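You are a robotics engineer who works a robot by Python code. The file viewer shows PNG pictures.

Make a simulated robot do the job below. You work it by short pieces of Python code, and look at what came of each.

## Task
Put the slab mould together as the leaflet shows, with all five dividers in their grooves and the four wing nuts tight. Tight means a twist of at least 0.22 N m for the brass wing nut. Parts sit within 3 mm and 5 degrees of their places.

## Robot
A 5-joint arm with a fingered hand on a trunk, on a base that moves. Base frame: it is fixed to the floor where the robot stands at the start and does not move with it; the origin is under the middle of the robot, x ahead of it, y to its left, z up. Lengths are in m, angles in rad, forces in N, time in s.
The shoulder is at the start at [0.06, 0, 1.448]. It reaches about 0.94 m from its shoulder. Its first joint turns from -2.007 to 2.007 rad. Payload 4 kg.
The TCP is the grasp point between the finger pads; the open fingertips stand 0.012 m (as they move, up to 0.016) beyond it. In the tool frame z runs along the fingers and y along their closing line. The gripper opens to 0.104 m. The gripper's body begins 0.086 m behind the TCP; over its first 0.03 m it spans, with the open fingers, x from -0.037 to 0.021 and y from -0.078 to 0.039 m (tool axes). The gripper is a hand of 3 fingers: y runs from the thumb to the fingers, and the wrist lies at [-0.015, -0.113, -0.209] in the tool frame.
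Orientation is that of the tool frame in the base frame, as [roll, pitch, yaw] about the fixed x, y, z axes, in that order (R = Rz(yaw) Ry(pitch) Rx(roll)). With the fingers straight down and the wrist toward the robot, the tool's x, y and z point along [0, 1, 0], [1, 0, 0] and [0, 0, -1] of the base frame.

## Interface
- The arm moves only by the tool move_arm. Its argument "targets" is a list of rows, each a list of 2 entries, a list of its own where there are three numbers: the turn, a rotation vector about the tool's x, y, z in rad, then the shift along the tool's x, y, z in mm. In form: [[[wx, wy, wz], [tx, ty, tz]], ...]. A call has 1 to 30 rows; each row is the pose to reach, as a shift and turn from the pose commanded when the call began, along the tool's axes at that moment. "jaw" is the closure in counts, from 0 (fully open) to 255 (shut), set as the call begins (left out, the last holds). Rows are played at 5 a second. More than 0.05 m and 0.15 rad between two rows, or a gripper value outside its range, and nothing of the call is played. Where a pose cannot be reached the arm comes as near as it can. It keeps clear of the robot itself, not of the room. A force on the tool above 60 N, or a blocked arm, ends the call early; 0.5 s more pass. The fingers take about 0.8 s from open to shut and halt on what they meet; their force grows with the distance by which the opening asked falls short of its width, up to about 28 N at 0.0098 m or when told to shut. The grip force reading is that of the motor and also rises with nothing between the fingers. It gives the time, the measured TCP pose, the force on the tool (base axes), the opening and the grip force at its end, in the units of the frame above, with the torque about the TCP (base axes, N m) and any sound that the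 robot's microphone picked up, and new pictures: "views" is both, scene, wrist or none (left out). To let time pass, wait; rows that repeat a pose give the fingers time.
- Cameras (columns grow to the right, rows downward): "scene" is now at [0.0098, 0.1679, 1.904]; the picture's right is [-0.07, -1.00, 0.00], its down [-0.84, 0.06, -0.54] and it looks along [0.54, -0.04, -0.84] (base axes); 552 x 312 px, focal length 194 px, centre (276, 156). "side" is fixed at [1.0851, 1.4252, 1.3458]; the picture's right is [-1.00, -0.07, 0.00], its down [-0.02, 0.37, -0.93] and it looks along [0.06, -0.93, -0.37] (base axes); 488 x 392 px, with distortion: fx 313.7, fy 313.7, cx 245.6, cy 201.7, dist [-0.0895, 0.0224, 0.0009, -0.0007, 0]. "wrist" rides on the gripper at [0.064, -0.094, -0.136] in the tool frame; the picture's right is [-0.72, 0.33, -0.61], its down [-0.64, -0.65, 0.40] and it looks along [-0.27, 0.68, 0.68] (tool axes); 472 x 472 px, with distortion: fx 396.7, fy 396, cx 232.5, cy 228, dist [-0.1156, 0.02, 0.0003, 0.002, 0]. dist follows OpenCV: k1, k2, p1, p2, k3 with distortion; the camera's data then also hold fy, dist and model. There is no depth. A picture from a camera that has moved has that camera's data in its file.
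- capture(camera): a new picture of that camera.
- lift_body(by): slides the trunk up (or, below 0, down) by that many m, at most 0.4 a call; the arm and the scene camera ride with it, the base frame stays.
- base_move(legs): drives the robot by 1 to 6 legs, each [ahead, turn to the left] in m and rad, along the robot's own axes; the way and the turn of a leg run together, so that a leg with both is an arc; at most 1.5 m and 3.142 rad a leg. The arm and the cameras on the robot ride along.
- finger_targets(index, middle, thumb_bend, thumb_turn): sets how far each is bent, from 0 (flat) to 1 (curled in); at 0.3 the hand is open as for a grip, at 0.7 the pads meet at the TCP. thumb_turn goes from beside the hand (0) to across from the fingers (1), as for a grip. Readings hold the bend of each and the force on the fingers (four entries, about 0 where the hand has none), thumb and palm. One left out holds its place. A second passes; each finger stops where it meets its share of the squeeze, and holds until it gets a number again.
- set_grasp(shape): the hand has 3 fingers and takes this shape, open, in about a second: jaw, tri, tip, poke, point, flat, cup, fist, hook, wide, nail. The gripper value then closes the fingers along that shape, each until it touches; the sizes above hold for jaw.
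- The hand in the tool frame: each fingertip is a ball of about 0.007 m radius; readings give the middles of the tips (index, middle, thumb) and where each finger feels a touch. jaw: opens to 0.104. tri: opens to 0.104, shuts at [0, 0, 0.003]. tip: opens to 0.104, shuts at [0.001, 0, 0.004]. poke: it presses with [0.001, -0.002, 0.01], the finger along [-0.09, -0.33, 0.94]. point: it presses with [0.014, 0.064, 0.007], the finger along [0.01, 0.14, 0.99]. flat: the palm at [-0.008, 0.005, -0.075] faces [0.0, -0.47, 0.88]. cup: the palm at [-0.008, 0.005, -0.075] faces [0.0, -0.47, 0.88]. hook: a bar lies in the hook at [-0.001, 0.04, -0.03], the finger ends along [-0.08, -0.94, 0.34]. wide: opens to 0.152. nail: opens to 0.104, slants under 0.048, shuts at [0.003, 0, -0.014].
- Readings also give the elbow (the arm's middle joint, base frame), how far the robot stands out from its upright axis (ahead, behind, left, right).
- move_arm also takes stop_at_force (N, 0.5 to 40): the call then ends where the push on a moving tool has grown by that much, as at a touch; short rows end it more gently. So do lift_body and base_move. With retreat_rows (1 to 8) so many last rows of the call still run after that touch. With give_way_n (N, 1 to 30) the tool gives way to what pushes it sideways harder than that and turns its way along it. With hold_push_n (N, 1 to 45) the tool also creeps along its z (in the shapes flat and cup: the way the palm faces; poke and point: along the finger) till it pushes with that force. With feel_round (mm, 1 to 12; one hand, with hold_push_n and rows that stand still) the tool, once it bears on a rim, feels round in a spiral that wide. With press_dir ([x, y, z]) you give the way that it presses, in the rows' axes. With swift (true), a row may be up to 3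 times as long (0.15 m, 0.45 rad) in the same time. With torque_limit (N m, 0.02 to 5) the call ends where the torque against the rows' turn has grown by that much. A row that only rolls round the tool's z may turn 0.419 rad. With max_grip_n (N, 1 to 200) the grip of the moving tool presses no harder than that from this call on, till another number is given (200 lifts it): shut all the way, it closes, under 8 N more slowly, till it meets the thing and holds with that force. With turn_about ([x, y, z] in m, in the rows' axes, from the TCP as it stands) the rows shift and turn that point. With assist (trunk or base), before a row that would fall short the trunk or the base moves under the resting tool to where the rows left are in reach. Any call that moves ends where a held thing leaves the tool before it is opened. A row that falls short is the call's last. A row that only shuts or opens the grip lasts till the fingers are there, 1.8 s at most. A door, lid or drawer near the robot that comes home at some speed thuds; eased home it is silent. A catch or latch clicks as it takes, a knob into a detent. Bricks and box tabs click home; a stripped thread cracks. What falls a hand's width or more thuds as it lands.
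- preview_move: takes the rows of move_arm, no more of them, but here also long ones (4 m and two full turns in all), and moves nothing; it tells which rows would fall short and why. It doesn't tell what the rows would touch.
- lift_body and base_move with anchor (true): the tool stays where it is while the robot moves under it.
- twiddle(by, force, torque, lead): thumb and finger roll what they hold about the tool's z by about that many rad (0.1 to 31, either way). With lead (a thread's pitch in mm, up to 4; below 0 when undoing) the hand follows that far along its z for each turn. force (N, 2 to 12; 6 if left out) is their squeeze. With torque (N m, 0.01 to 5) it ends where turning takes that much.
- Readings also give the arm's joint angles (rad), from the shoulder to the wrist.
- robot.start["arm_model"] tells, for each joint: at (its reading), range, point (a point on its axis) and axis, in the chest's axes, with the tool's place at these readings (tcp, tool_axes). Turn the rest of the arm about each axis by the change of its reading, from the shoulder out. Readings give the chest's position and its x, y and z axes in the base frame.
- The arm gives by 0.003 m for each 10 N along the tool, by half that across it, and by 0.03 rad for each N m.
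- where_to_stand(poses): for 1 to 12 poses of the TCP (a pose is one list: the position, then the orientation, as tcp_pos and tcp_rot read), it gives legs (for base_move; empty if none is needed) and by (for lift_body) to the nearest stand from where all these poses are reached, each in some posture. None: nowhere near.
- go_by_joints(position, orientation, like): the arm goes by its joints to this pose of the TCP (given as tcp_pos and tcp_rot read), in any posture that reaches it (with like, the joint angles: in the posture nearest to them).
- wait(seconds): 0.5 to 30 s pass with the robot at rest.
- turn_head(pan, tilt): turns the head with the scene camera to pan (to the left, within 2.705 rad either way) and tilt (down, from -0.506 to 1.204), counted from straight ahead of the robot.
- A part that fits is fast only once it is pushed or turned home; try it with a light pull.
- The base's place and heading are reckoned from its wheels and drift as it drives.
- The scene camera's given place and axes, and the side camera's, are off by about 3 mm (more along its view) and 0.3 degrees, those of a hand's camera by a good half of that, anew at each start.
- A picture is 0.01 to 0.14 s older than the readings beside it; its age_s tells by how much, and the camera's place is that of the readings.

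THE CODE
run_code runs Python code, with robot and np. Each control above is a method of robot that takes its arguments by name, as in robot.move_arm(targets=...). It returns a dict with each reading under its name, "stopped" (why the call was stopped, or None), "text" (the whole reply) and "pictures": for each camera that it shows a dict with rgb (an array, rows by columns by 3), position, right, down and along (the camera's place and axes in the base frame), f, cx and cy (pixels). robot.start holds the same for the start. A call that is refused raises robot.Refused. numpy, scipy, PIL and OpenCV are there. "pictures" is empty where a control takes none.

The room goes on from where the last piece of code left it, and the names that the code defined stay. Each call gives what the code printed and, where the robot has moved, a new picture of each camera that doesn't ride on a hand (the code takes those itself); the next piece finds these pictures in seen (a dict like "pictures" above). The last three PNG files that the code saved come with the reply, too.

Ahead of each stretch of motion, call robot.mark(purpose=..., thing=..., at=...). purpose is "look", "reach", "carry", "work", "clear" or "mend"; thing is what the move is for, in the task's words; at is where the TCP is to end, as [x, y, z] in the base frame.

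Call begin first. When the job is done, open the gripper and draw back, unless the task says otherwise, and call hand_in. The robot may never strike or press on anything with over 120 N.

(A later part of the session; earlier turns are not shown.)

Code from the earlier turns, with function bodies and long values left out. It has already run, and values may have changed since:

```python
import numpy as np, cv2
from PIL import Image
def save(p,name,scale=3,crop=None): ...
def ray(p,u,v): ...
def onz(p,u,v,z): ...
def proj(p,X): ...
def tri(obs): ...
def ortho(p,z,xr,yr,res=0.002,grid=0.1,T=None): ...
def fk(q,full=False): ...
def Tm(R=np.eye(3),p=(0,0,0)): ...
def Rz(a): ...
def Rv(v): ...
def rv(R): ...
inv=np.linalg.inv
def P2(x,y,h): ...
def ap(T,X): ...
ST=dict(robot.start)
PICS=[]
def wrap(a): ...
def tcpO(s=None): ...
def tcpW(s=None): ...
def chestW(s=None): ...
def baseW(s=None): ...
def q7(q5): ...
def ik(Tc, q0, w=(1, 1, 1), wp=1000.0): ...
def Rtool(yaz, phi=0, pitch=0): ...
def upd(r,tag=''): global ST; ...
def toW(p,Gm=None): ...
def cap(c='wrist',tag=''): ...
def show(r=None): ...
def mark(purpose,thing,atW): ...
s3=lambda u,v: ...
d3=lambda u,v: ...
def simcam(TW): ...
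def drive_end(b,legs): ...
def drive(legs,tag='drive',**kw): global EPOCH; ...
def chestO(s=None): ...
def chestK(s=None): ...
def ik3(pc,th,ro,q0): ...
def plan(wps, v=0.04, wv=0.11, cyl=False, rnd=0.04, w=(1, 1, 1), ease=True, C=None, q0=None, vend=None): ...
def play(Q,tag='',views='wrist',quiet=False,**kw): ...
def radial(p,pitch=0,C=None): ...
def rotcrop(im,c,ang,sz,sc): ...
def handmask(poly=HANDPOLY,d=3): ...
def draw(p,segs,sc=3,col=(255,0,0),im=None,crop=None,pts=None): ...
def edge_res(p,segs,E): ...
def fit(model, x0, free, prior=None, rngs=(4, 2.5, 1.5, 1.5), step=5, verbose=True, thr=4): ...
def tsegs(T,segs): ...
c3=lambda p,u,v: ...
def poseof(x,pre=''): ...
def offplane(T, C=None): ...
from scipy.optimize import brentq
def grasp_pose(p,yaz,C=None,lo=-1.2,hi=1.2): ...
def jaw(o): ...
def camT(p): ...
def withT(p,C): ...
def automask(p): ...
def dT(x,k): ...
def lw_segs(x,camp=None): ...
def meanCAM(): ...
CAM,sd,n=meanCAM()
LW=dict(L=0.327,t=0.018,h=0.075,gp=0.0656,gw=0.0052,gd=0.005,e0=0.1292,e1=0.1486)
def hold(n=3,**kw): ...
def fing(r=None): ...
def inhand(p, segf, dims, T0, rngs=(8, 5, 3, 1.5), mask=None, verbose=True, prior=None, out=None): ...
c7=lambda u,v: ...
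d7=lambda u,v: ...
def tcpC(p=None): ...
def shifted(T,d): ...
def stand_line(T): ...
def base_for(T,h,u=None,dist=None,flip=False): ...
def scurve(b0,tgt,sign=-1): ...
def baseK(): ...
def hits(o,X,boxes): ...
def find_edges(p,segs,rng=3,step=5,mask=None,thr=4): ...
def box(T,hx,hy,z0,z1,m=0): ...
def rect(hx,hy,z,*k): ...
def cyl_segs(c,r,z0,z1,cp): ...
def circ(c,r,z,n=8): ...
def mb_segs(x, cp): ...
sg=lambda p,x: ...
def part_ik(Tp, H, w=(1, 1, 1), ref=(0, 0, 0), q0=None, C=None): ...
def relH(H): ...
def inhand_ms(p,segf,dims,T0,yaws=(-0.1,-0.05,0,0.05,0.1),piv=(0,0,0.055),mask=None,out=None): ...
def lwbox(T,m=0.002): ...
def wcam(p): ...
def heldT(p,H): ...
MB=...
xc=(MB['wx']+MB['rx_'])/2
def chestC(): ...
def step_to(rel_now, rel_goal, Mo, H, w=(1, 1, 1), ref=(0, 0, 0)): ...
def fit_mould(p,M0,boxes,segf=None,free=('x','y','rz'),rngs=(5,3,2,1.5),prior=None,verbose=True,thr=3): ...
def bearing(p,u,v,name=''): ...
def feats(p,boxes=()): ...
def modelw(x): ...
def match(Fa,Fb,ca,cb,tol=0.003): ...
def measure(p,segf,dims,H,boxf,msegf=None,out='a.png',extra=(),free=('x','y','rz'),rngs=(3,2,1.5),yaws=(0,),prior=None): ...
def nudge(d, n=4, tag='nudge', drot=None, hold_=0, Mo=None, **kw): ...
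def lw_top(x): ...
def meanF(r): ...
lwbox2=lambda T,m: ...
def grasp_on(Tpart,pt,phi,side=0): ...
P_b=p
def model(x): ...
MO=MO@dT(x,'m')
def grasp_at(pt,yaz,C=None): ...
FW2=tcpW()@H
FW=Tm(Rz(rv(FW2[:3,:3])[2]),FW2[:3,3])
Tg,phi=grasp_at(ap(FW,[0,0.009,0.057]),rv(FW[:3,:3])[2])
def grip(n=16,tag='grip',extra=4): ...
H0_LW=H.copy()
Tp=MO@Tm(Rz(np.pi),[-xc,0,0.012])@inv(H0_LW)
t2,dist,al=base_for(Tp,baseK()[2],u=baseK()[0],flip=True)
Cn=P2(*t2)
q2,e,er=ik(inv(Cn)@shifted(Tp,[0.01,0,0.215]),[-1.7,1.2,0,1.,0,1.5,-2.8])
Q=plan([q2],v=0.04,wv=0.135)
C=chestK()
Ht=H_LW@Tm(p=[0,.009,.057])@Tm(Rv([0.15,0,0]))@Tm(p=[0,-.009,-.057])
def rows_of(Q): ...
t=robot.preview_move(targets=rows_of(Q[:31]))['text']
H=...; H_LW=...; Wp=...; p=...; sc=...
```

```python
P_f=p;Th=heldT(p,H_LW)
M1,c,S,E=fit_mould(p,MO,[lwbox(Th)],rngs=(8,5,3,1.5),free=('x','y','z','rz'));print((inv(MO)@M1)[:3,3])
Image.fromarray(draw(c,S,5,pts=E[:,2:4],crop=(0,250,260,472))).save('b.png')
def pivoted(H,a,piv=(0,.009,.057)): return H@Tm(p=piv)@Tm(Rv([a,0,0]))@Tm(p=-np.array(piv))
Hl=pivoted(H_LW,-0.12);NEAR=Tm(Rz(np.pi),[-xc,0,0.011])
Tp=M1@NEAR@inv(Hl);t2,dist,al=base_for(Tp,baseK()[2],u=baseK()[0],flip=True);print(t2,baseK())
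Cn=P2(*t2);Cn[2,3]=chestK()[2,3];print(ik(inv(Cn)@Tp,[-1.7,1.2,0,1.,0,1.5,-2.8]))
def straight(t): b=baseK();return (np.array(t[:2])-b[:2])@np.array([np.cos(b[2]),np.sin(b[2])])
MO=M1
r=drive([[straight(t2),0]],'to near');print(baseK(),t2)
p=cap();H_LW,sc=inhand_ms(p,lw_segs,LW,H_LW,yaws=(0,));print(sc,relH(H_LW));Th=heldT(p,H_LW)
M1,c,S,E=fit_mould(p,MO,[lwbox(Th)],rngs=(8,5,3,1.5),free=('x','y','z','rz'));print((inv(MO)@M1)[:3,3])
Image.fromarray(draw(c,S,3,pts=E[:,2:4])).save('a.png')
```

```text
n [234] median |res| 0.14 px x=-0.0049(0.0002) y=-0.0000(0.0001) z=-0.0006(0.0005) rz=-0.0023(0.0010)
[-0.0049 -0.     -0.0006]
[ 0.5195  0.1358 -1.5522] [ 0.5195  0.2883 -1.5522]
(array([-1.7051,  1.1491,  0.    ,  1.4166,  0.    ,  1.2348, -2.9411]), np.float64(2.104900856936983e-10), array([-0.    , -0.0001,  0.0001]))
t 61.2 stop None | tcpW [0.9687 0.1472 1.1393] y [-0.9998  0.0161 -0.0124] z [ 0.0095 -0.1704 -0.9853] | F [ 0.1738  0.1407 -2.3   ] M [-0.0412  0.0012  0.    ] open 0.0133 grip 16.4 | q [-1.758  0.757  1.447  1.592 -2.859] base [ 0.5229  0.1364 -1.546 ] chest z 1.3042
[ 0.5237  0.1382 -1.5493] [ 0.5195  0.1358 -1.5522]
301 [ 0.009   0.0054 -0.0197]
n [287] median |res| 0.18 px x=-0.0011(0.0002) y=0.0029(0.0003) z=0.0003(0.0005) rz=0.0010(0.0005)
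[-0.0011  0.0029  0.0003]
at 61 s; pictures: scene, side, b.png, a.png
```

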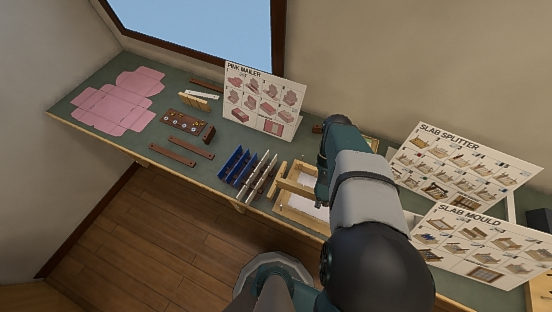

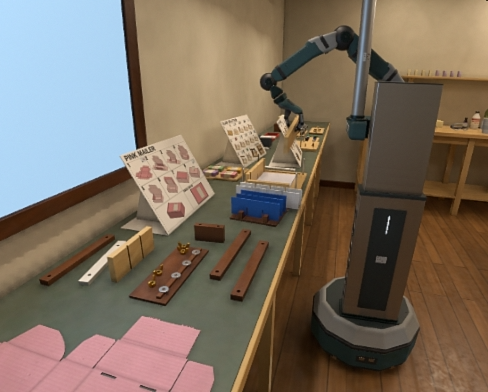

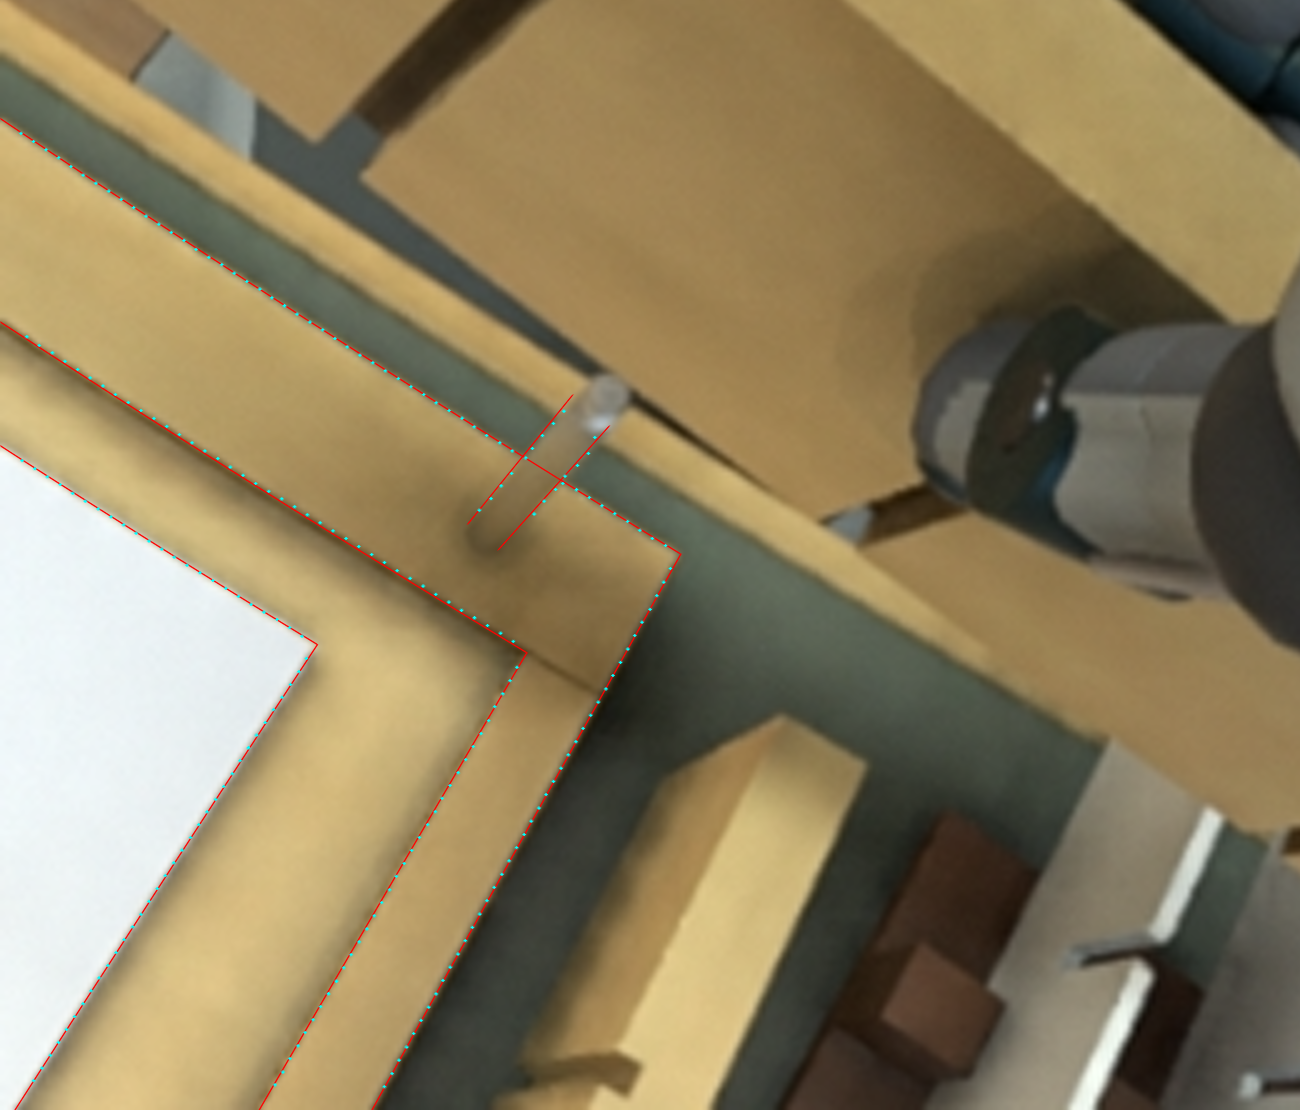

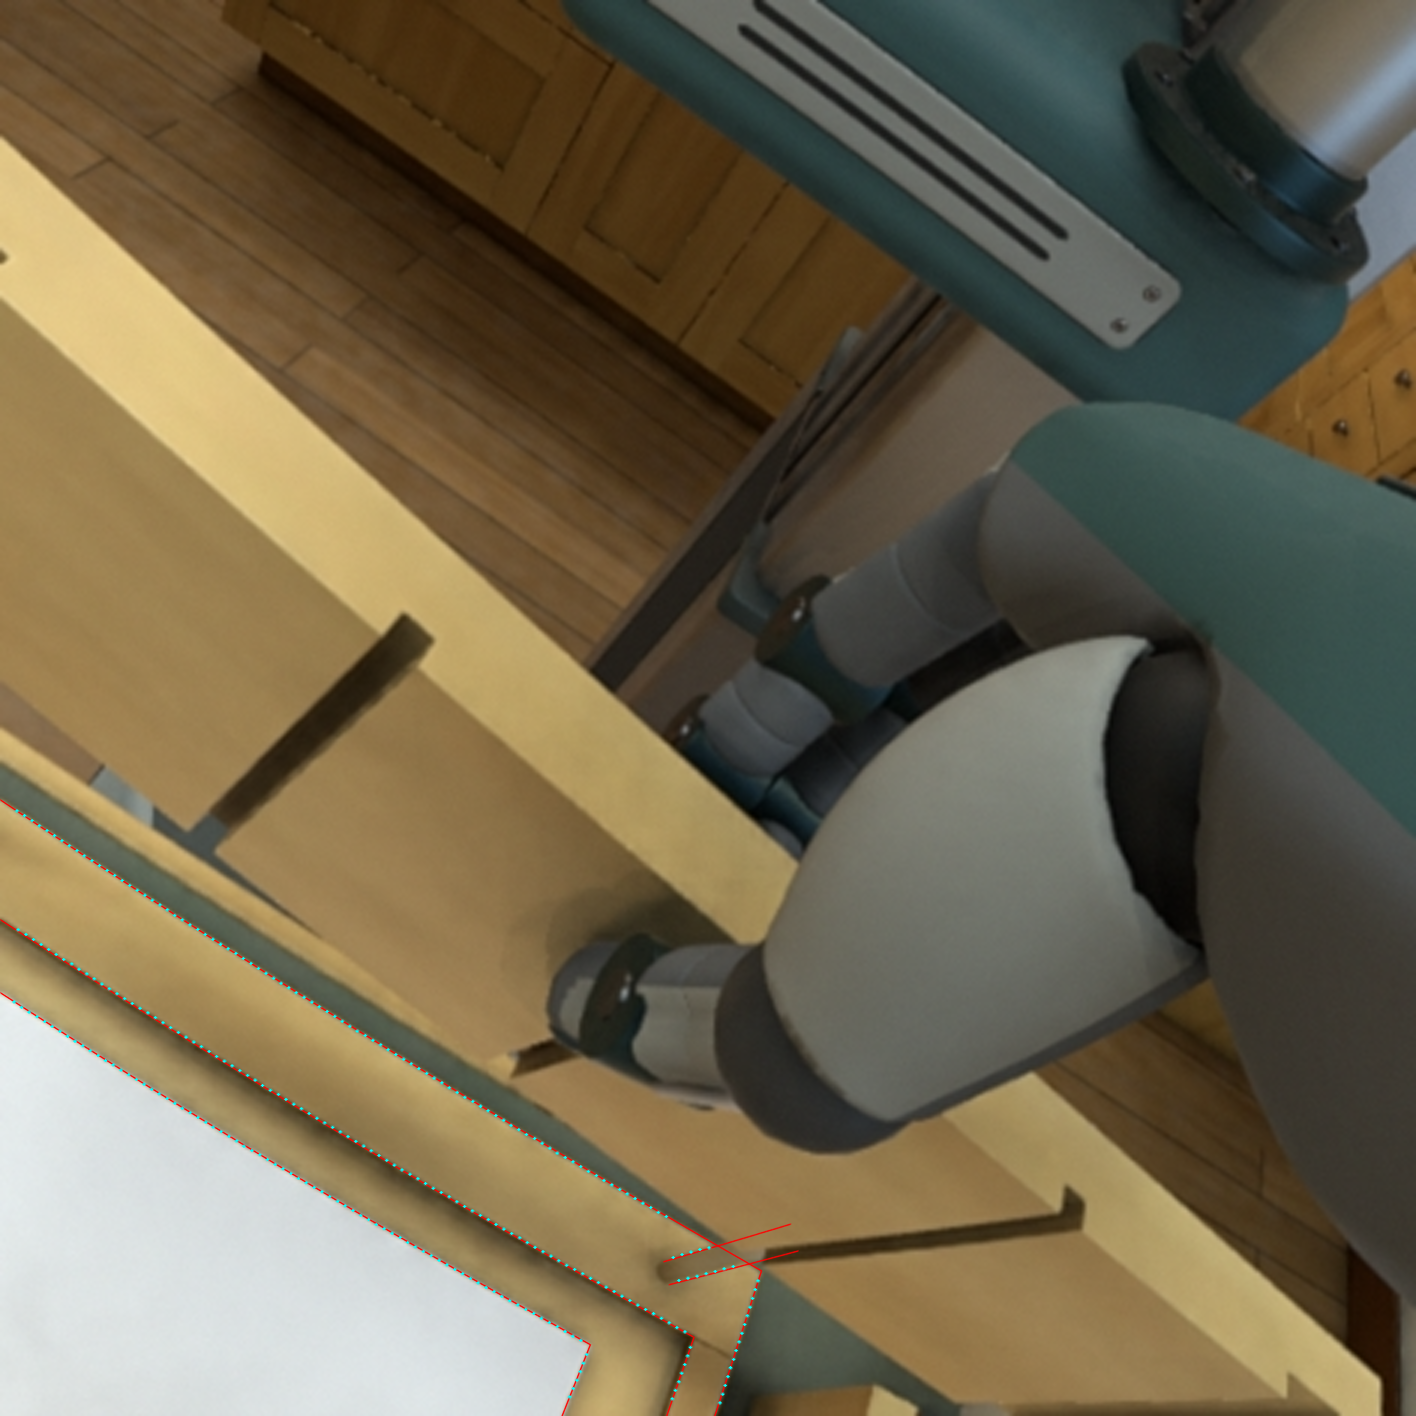

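```python
HE=np.array([0.0008,-0.0024,0.])
def hecorr(p):
    if p['cam']=='wrist' and not p.get('he'):
        R=camT(p)[:3,:3]@CAM[:3,:3].T;p['position']=np.array(p['position'])+R@HE;p['he']=True
Rt=tcpC()[:3,:3]
for q_ in PICS: hecorr(q_)
CAM[:3,3]+=HE;H_LW=Tm(p=HE)@H_LW;MO=shifted(M1,Rt@HE);OFF=np.zeros(3)
_upd=upd
def upd(r,tag=''):
    n=len(PICS);_upd(r,tag)
    for q_ in PICS[n:]: hecorr(q_)
    return r
def solve_pivot(rel_now,rel_goal,H,piv,a0=0):
    # the tilt in the pinch at which the goal is exactly in reach from this stand
    f=lambda a:step_to(rel_now,rel_goal,MO,pivoted(H,a,piv),(1,1,1))
    Tn=chestK()@fk(np.array(ST['joint angles']))@H;Mv=Tn@inv(rel_now)
    a=brentq(lambda a:offplane(Mv@rel_goal@inv(pivoted(H,a,piv))),a0-0.4,a0+0.4);T=Mv@rel_goal@inv(pivoted(H,a,piv));return a,T
rel=inv(MO)@heldT(p,H_LW);a,Tp=solve_pivot(rel,NEAR,H_LW,(0,.009,.057));print(a,ik(inv(chestK())@Tp,ST['joint angles']))
Q=plan([shifted(Tp,[0.008,0,0.13]),shifted(Tp,[0,0,0.038])],v=0.03);print(len(Q))
r=play(Q,'lw2 over');p=PICS[-1];fing()
H_LW,M1,rel=measure(p,lw_segs,LW,H_LW,lwbox,rngs=(5,3,1.5));print(ap(rel,[[0,.16,0],[0,-.16,0]]))
```

```text
-0.12899986740146188 (array([-1.7021,  1.1404,  0.    ,  1.437 ,  0.    ,  1.2256, -2.9509]), np.float64(1.939431258976917e-10), array([-0.    , -0.0001,  0.0001]))
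10
t 63.5 stop None | tcpW [0.9492 0.1206 0.9642] y [-1.     -0.001   0.0065] z [-0.0064 -0.1157 -0.9933] | F [-0.0777 -1.0411 -2.8   ] M [-0.026  0.025  0.   ] open 0.0133 grip 16.4 | q [-1.702  1.049  1.487  1.267 -2.951] base [ 0.5229  0.1365 -1.548 ] chest z 1.3033
   >> ['touch: [[0.0062, 0.0086, 0.0033], [-0.0108, 0.0068, 0.0028], [0.0002, -0.0104, 0.003]]', "joints allow a turn about the tool's z of: [0.0, 0.0]"]
bend [0.66, 0.67, 0.64, 1.0] ff [8.7, 4.6, 0.0, 0.1, 13.4, 0.0] tips [[0.0067, 0.0115, 0.0042], [-0.011, 0.0123, 0.0032], [0.0017, -0.0151, 0.003]] touch [[0.0062, 0.0086, 0.0033], [-0.0108, 0.0068, 0.0028], [0.0002, -0.0104, 0.003]]
n [155] median |res| 0.09 px x=0.0009(0.0000) y=0.0006(0.0003) rz=-0.0013(0.0005)
score 290 in hand [ 0.028   0.0088 -0.0256] | in mould [-0.0979 -0.0095  0.0487] [-0.004   0.2268  3.1276]
[[-0.0989 -0.1678  0.0718]
 [-0.097   0.1488  0.0257]]
at 63 s; pictures: scene, side, a.png
```

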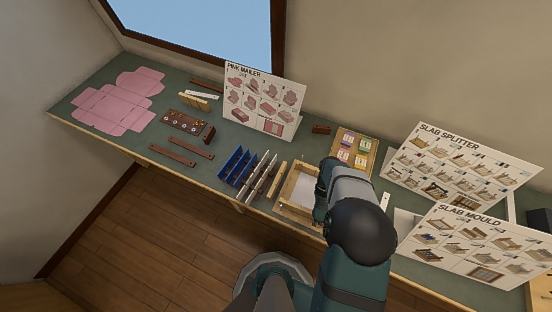

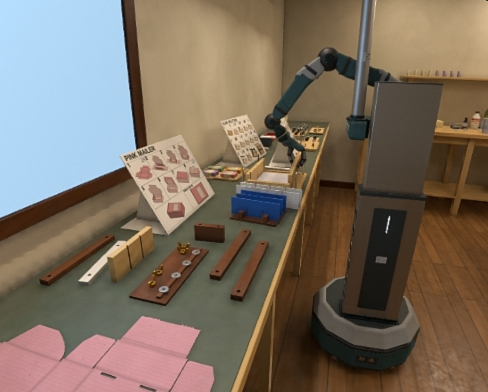

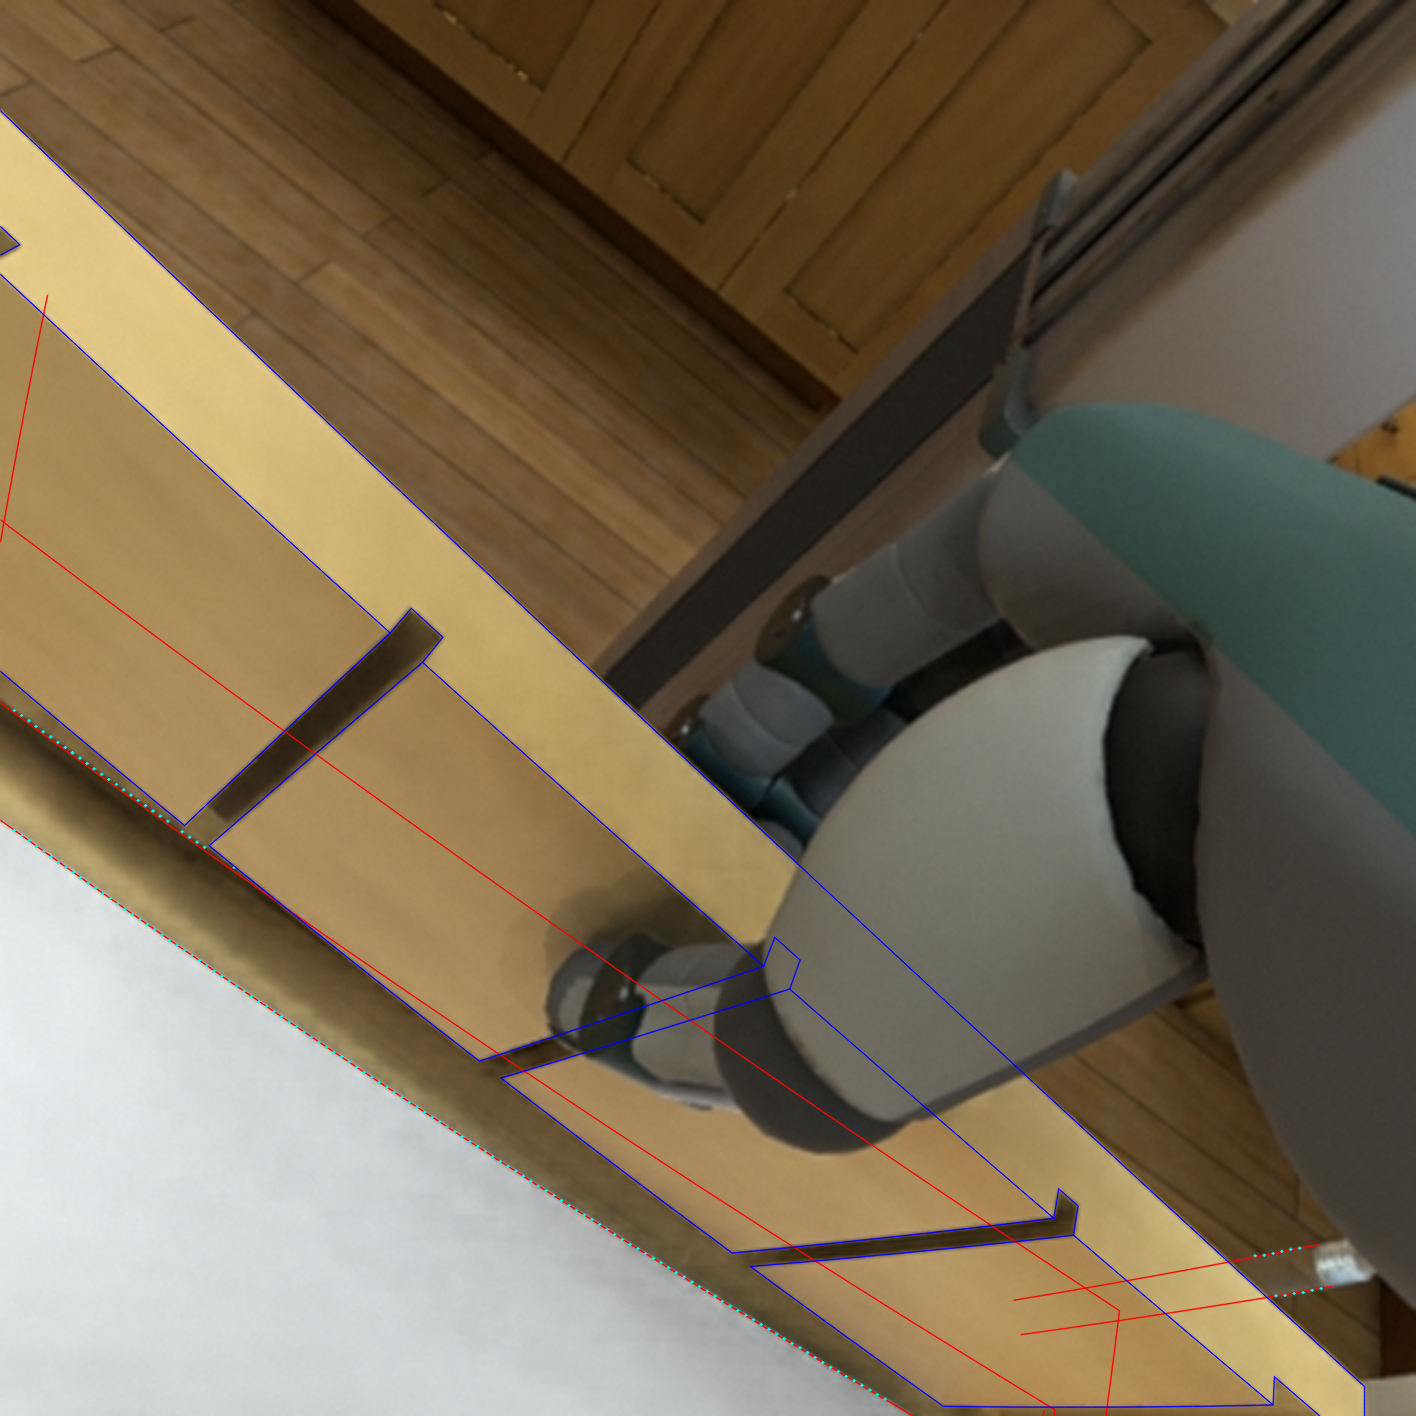

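```python
MO=M1
def relerr(rel,goal): D=inv(goal)@rel;return D[:3,3],rv(D[:3,:3])
PIV=(0,.010,.056)
a,Tp=solve_pivot(rel,NEAR,H_LW,PIV,-0.13);print(a,ik(inv(chestK())@Tp,ST['joint angles']),Tp[:3,3]-tcpW()[:3,3])
Q=plan([shifted(Tp,[0,0,0.030]),shifted(Tp,[0,0,0.008])],v=0.005,rnd=0.003,ease=False);Q+=[Q[-1]]*2;print(len(Q))
r=play(Q,'lw2 low');p=PICS[-1];fing()
best=max((inhand_ms(p,lw_segs,LW,pivoted(H_LW,a_,PIV),yaws=(0,)) for a_ in(-0.05,-0.1)),key=lambda t:t[1])
H_LW,M1,rel=measure(p,lw_top,LW,best[0],lwbox,rngs=(4,3,1.5));print(ap(rel,[[0,.16,0],[0,-.16,0]]),relerr(rel,NEAR))
```

```text
-0.14345335148871066 (array([-1.705 ,  1.1425,  0.    ,  1.4334,  0.    ,  1.2298, -2.9541]), np.float64(3.032272323655622e-10), array([-0.    , -0.0001,  0.0001])) [-0.0002  0.0013 -0.0386]
10
t 65.3 stop None | tcpW [0.9481 0.1208 0.9335] y [-1.     -0.002   0.0065] z [-0.0063 -0.1158 -0.9933] | F [-0.0331 -0.3145 -2.6   ] M [ 0.0314 -0.0033  0.    ] open 0.0122 grip 15.7 | q [-1.703  1.119  1.454  1.23  -2.951] base [ 0.5229  0.1365 -1.548 ] chest z 1.3033
   >> ['mean force: [-0.15, -0.07, -2.58]', 'touch: [[0.0071, 0.0067, 0.0042], [-0.0115, 0.0071, 0.0043], [0.0011, -0.0109, 0.0029]]', "joints allow a turn about the tool's z of: [0.0, 0.0]"]
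bend [0.67, 0.67, 0.64, 1.0] ff [8.1, 5.3, 0.0, 0.0, 13.7, 0.0] tips [[0.0068, 0.0121, 0.004], [-0.0111, 0.0121, 0.004], [0.0008, -0.0159, 0.0031]] touch [[0.0071, 0.0067, 0.0042], [-0.0115, 0.0071, 0.0043], [0.0011, -0.0109, 0.0029]]
n [119] median |res| 0.06 px x=-0.0018(0.0000) y=-0.0006(0.0001) rz=0.0008(0.0006)
score 209 in hand [-0.0795  0.0224 -0.0223] | in mould [-0.0978 -0.0031  0.0185] [ 0.0261 -0.0603 -3.139 ]
[[-0.0976 -0.1629  0.0246]
 [-0.0981  0.1568  0.0123]] (array([-0.0006,  0.0031,  0.0075]), array([0.0384, 0.0166, 0.0019]))
at 65 s; pictures: scene, side, a.png
```

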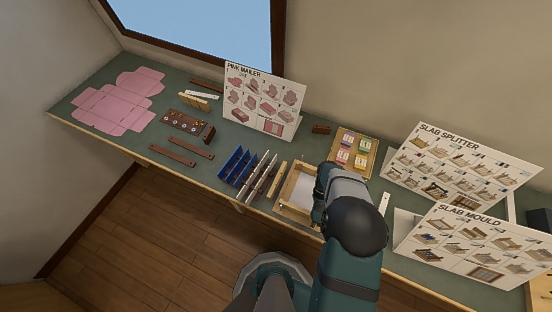

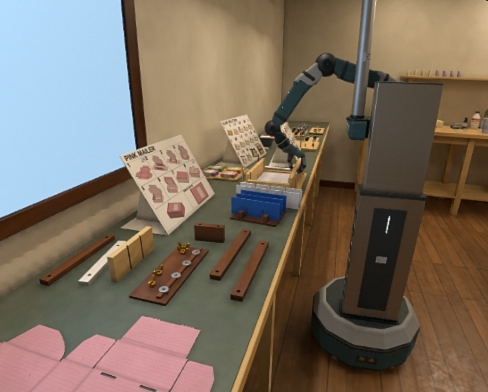

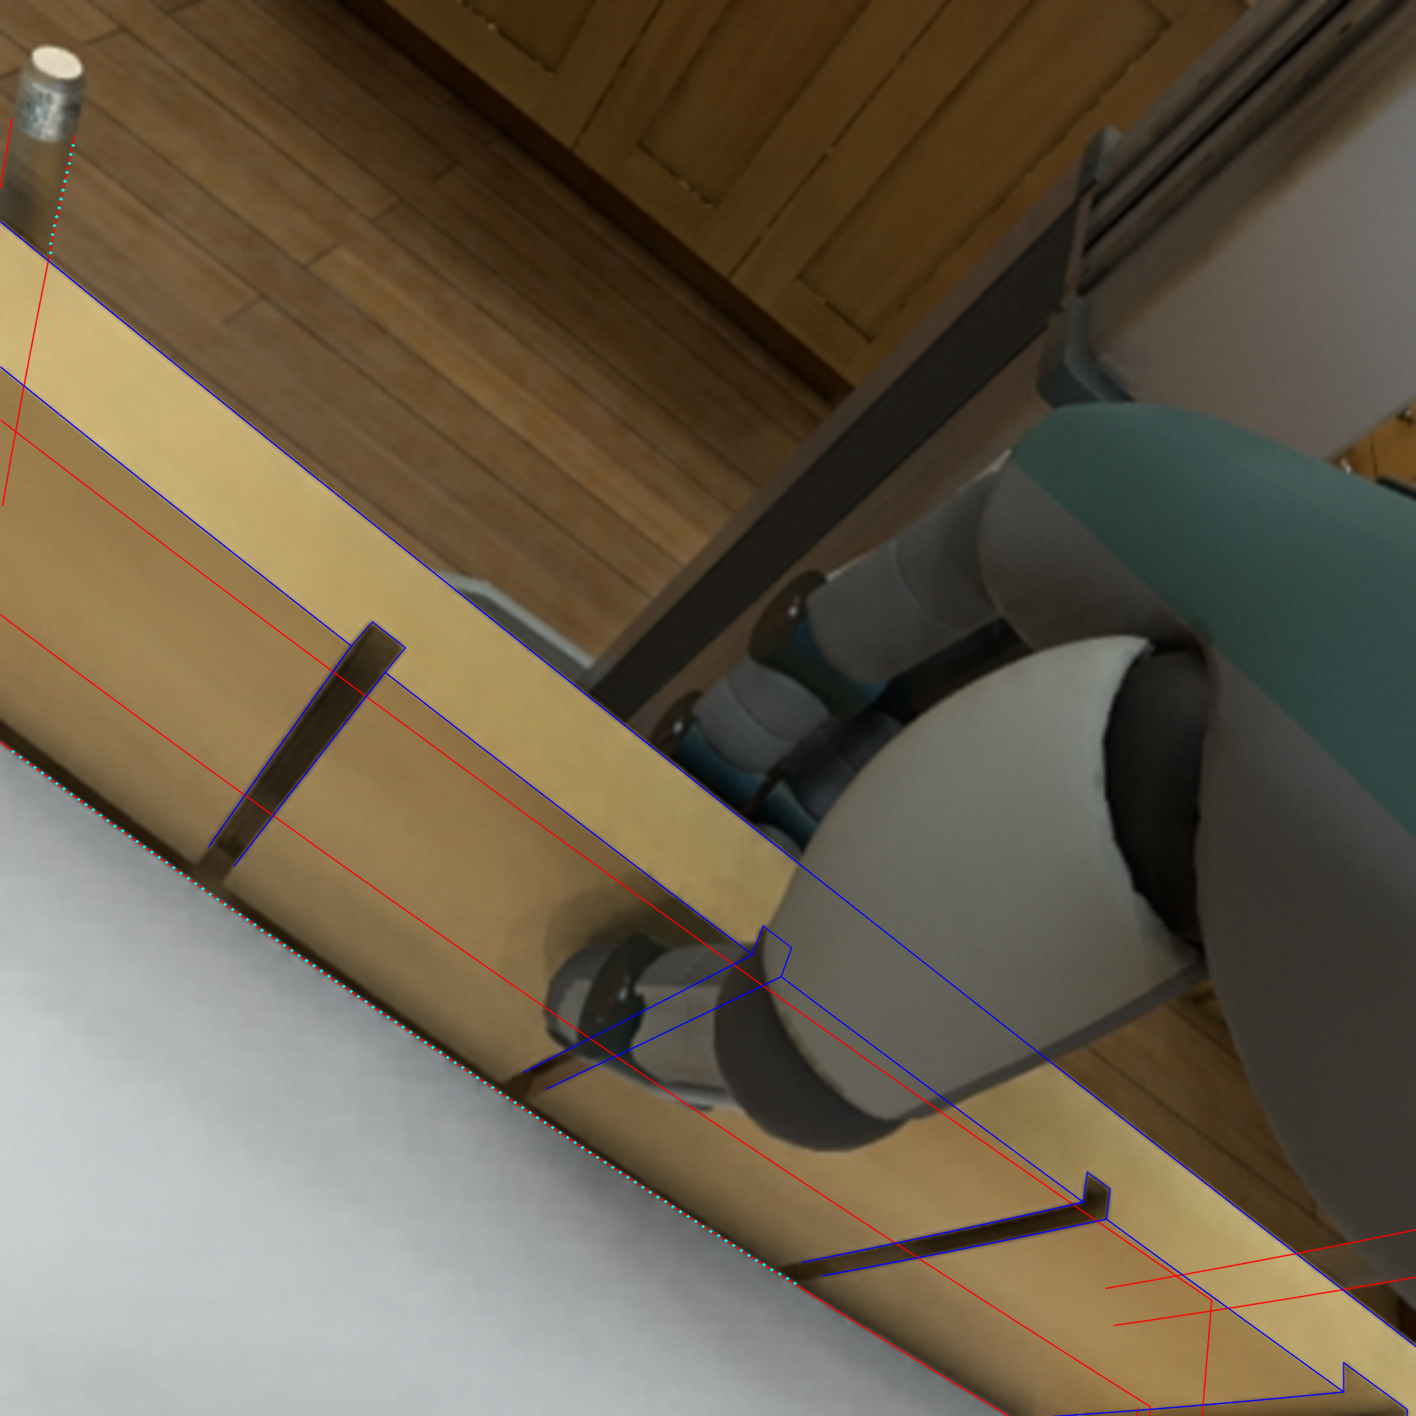

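```python
MO=M1
r=nudge([[-0.0006,0.0013,-0.003],[-0.0006,0.0015,-0.0085]],3,'lw2 seat',hold_=3);p=PICS[-1];fing();print(meanF(r))
best=max((inhand_ms(p,lw_top,LW,pivoted(H_LW,a_,PIV),yaws=(0,)) for a_ in(-0.02,-0.04)),key=lambda t:t[1])
H_LW,M1,rel=measure(p,lw_top,LW,best[0],lwbox2,rngs=(4,3,1.5));print(ap(rel,[[0,.16,0],[0,-.16,0]]),relerr(rel,NEAR))
```

```text
t 67.2 stop None | tcpW [0.9479 0.1232 0.9276] y [-0.9999 -0.0092  0.0056] z [-0.0045 -0.1128 -0.9936] | F [ 1.3856 -1.6401  3.1   ] M [ 0.0217 -0.0055 -0.01  ] open 0.0122 grip 15.9 | q [-1.707  1.138  1.438  1.227 -2.955] base [ 0.5229  0.1365 -1.548 ] chest z 1.3033
   >> ['mean force: [0.88, -1.66, 3.06]', 'touch: [[0.0076, 0.0068, 0.004], [-0.0107, 0.0076, 0.0041], [0.0014, -0.0104, 0.0031]]', "joints allow a turn about the tool's z of: [0.0, 0.0]"]
bend [0.67, 0.67, 0.64, 1.0] ff [8.9, 5.3, 0.0, 0.1, 14.9, 0.0] tips [[0.0068, 0.0121, 0.004], [-0.0108, 0.0103, 0.0038], [0.0008, -0.0159, 0.0031]] touch [[0.0076, 0.0068, 0.004], [-0.0107, 0.0076, 0.0041], [0.0014, -0.0104, 0.0031]]
[ 1.2168 -1.4316  3.06  ]
n [161] median |res| 0.05 px x=0.0010(0.0000) y=0.0012(0.0001) rz=-0.0021(0.0004)
score 201 in hand [-0.1133  0.0092 -0.0278] | in mould [-0.0981  0.0002  0.0118] [ 0.0039 -0.002  -3.1408]
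[[-0.0979 -0.1598  0.012 ]
 [-0.0982  0.1601  0.0116]] (array([-0.0004, -0.0002,  0.0008]), array([0.0013, 0.0025, 0.0008]))
at 67 s; pictures: scene, side, a.png
```

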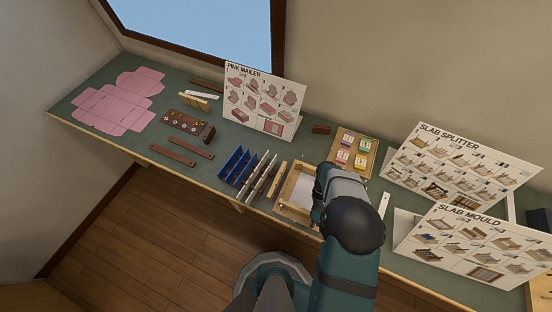

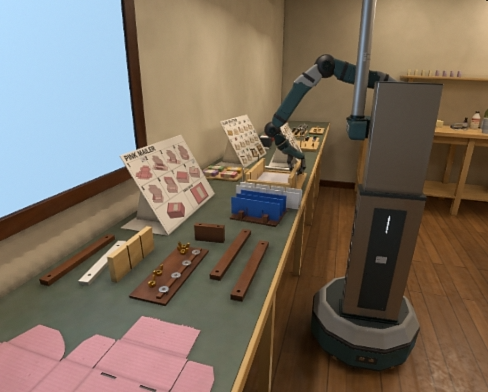

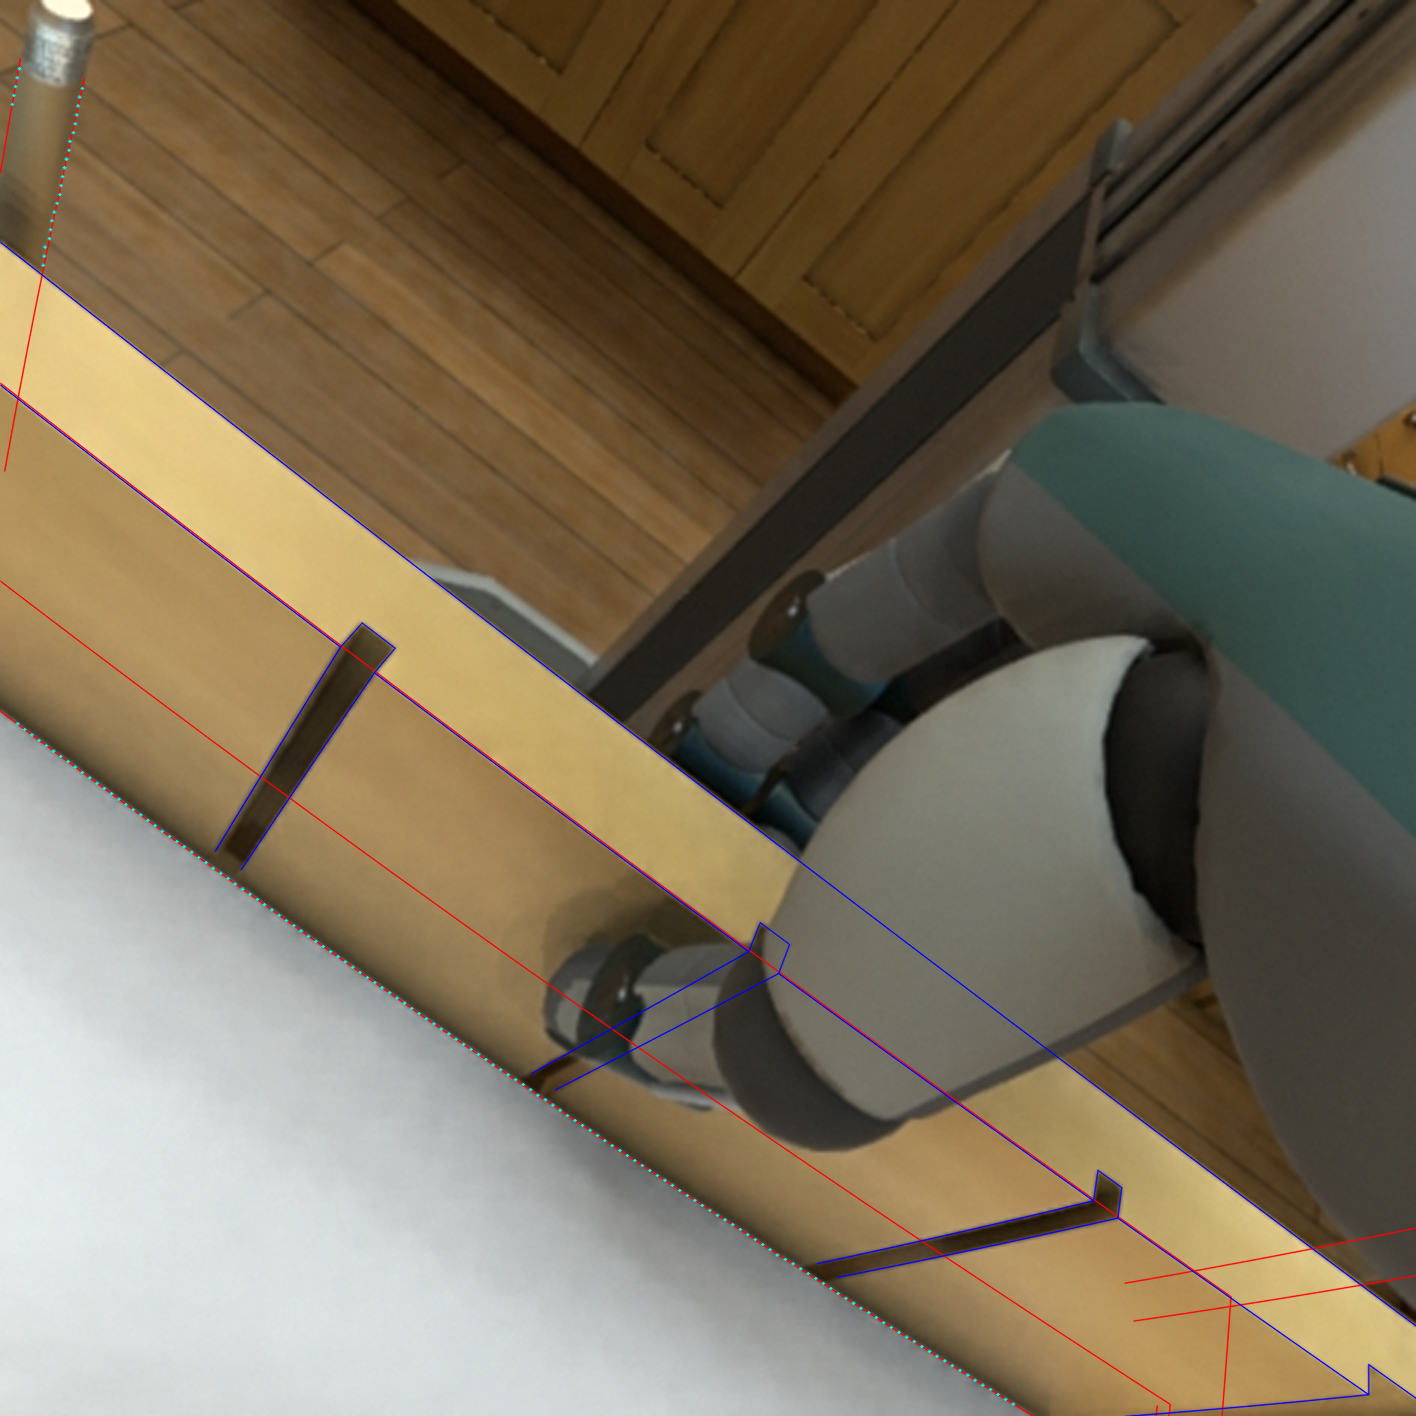

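```python
MO=M1;W2rel=rel.copy()
mark('clear','long wall (second)',tcpW()[:3,3]+[0,0,0.15])
T=tcpW();Q=plan([shifted(T,[0,0,0.05]),shifted(T,[0.01,0,0.17])],v=0.04,rnd=0.02);Q=[Q[0]]*3+Q
r=play(Q,'lw2 clear',jaw=jaw(0.046));p=PICS[-1];fing();P_c=p
c=wcam(p);im=draw(c,tsegs(MO,mb_segs(MB,ap(inv(MO),c['position']))),3);im=draw(c,tsegs(MO@NEAR,lw_top(LW)),3,(0,0,255),im);Image.fromarray(im).save('a.png')
zt=0.859+0.075
print([onz(*c3(P_b,*uv),zt) for uv in[(68,810),(130,862)]],[onz(*c3(P_f,*uv),zt) for uv in[(468,1180),(520,1208),(383,1385)]])
print('white dividers',[onz(*c3(P_f,*uv),zt) for uv in[(730,1240),(838,1320),(690,1322)]])
```

```text
t 71.4 stop None | tcpW [0.9598 0.1223 1.0957] y [-0.9999 -0.0092  0.0056] z [-0.0045 -0.1108 -0.9938] | F [0.1423 0.7482 0.9   ] M [-0.0119  0.0076 -0.03  ] open 0.0467 grip 0.1 | q [-1.705  0.799  1.511  1.492 -2.958] base [ 0.5229  0.1365 -1.548 ] chest z 1.3033
   >> ["joints allow a turn about the tool's z of: [0.0, 0.0]"]
bend [0.52, 0.52, 0.52, 1.0] ff [0.0, 0.0, 0.1, 0.0, 0.1, 0.0] tips [[0.0055, 0.0299, 0.0035], [-0.0104, 0.0302, 0.0043], [-0.0001, -0.0319, 0.003]] touch None
[array([1.1348, 0.3481, 0.934 ]), array([1.1343, 0.3309, 0.934 ])] [array([0.9503, 0.3325, 0.934 ]), array([0.95  , 0.3503, 0.934 ]), array([1.0094, 0.3353, 0.934 ])]
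white dividers [array([0.9271, 0.4181, 0.934 ]), array([0.9333, 0.4634, 0.934 ]), array([0.9558, 0.4138, 0.934 ])]
at 71 s; pictures: scene, side, a.png
```

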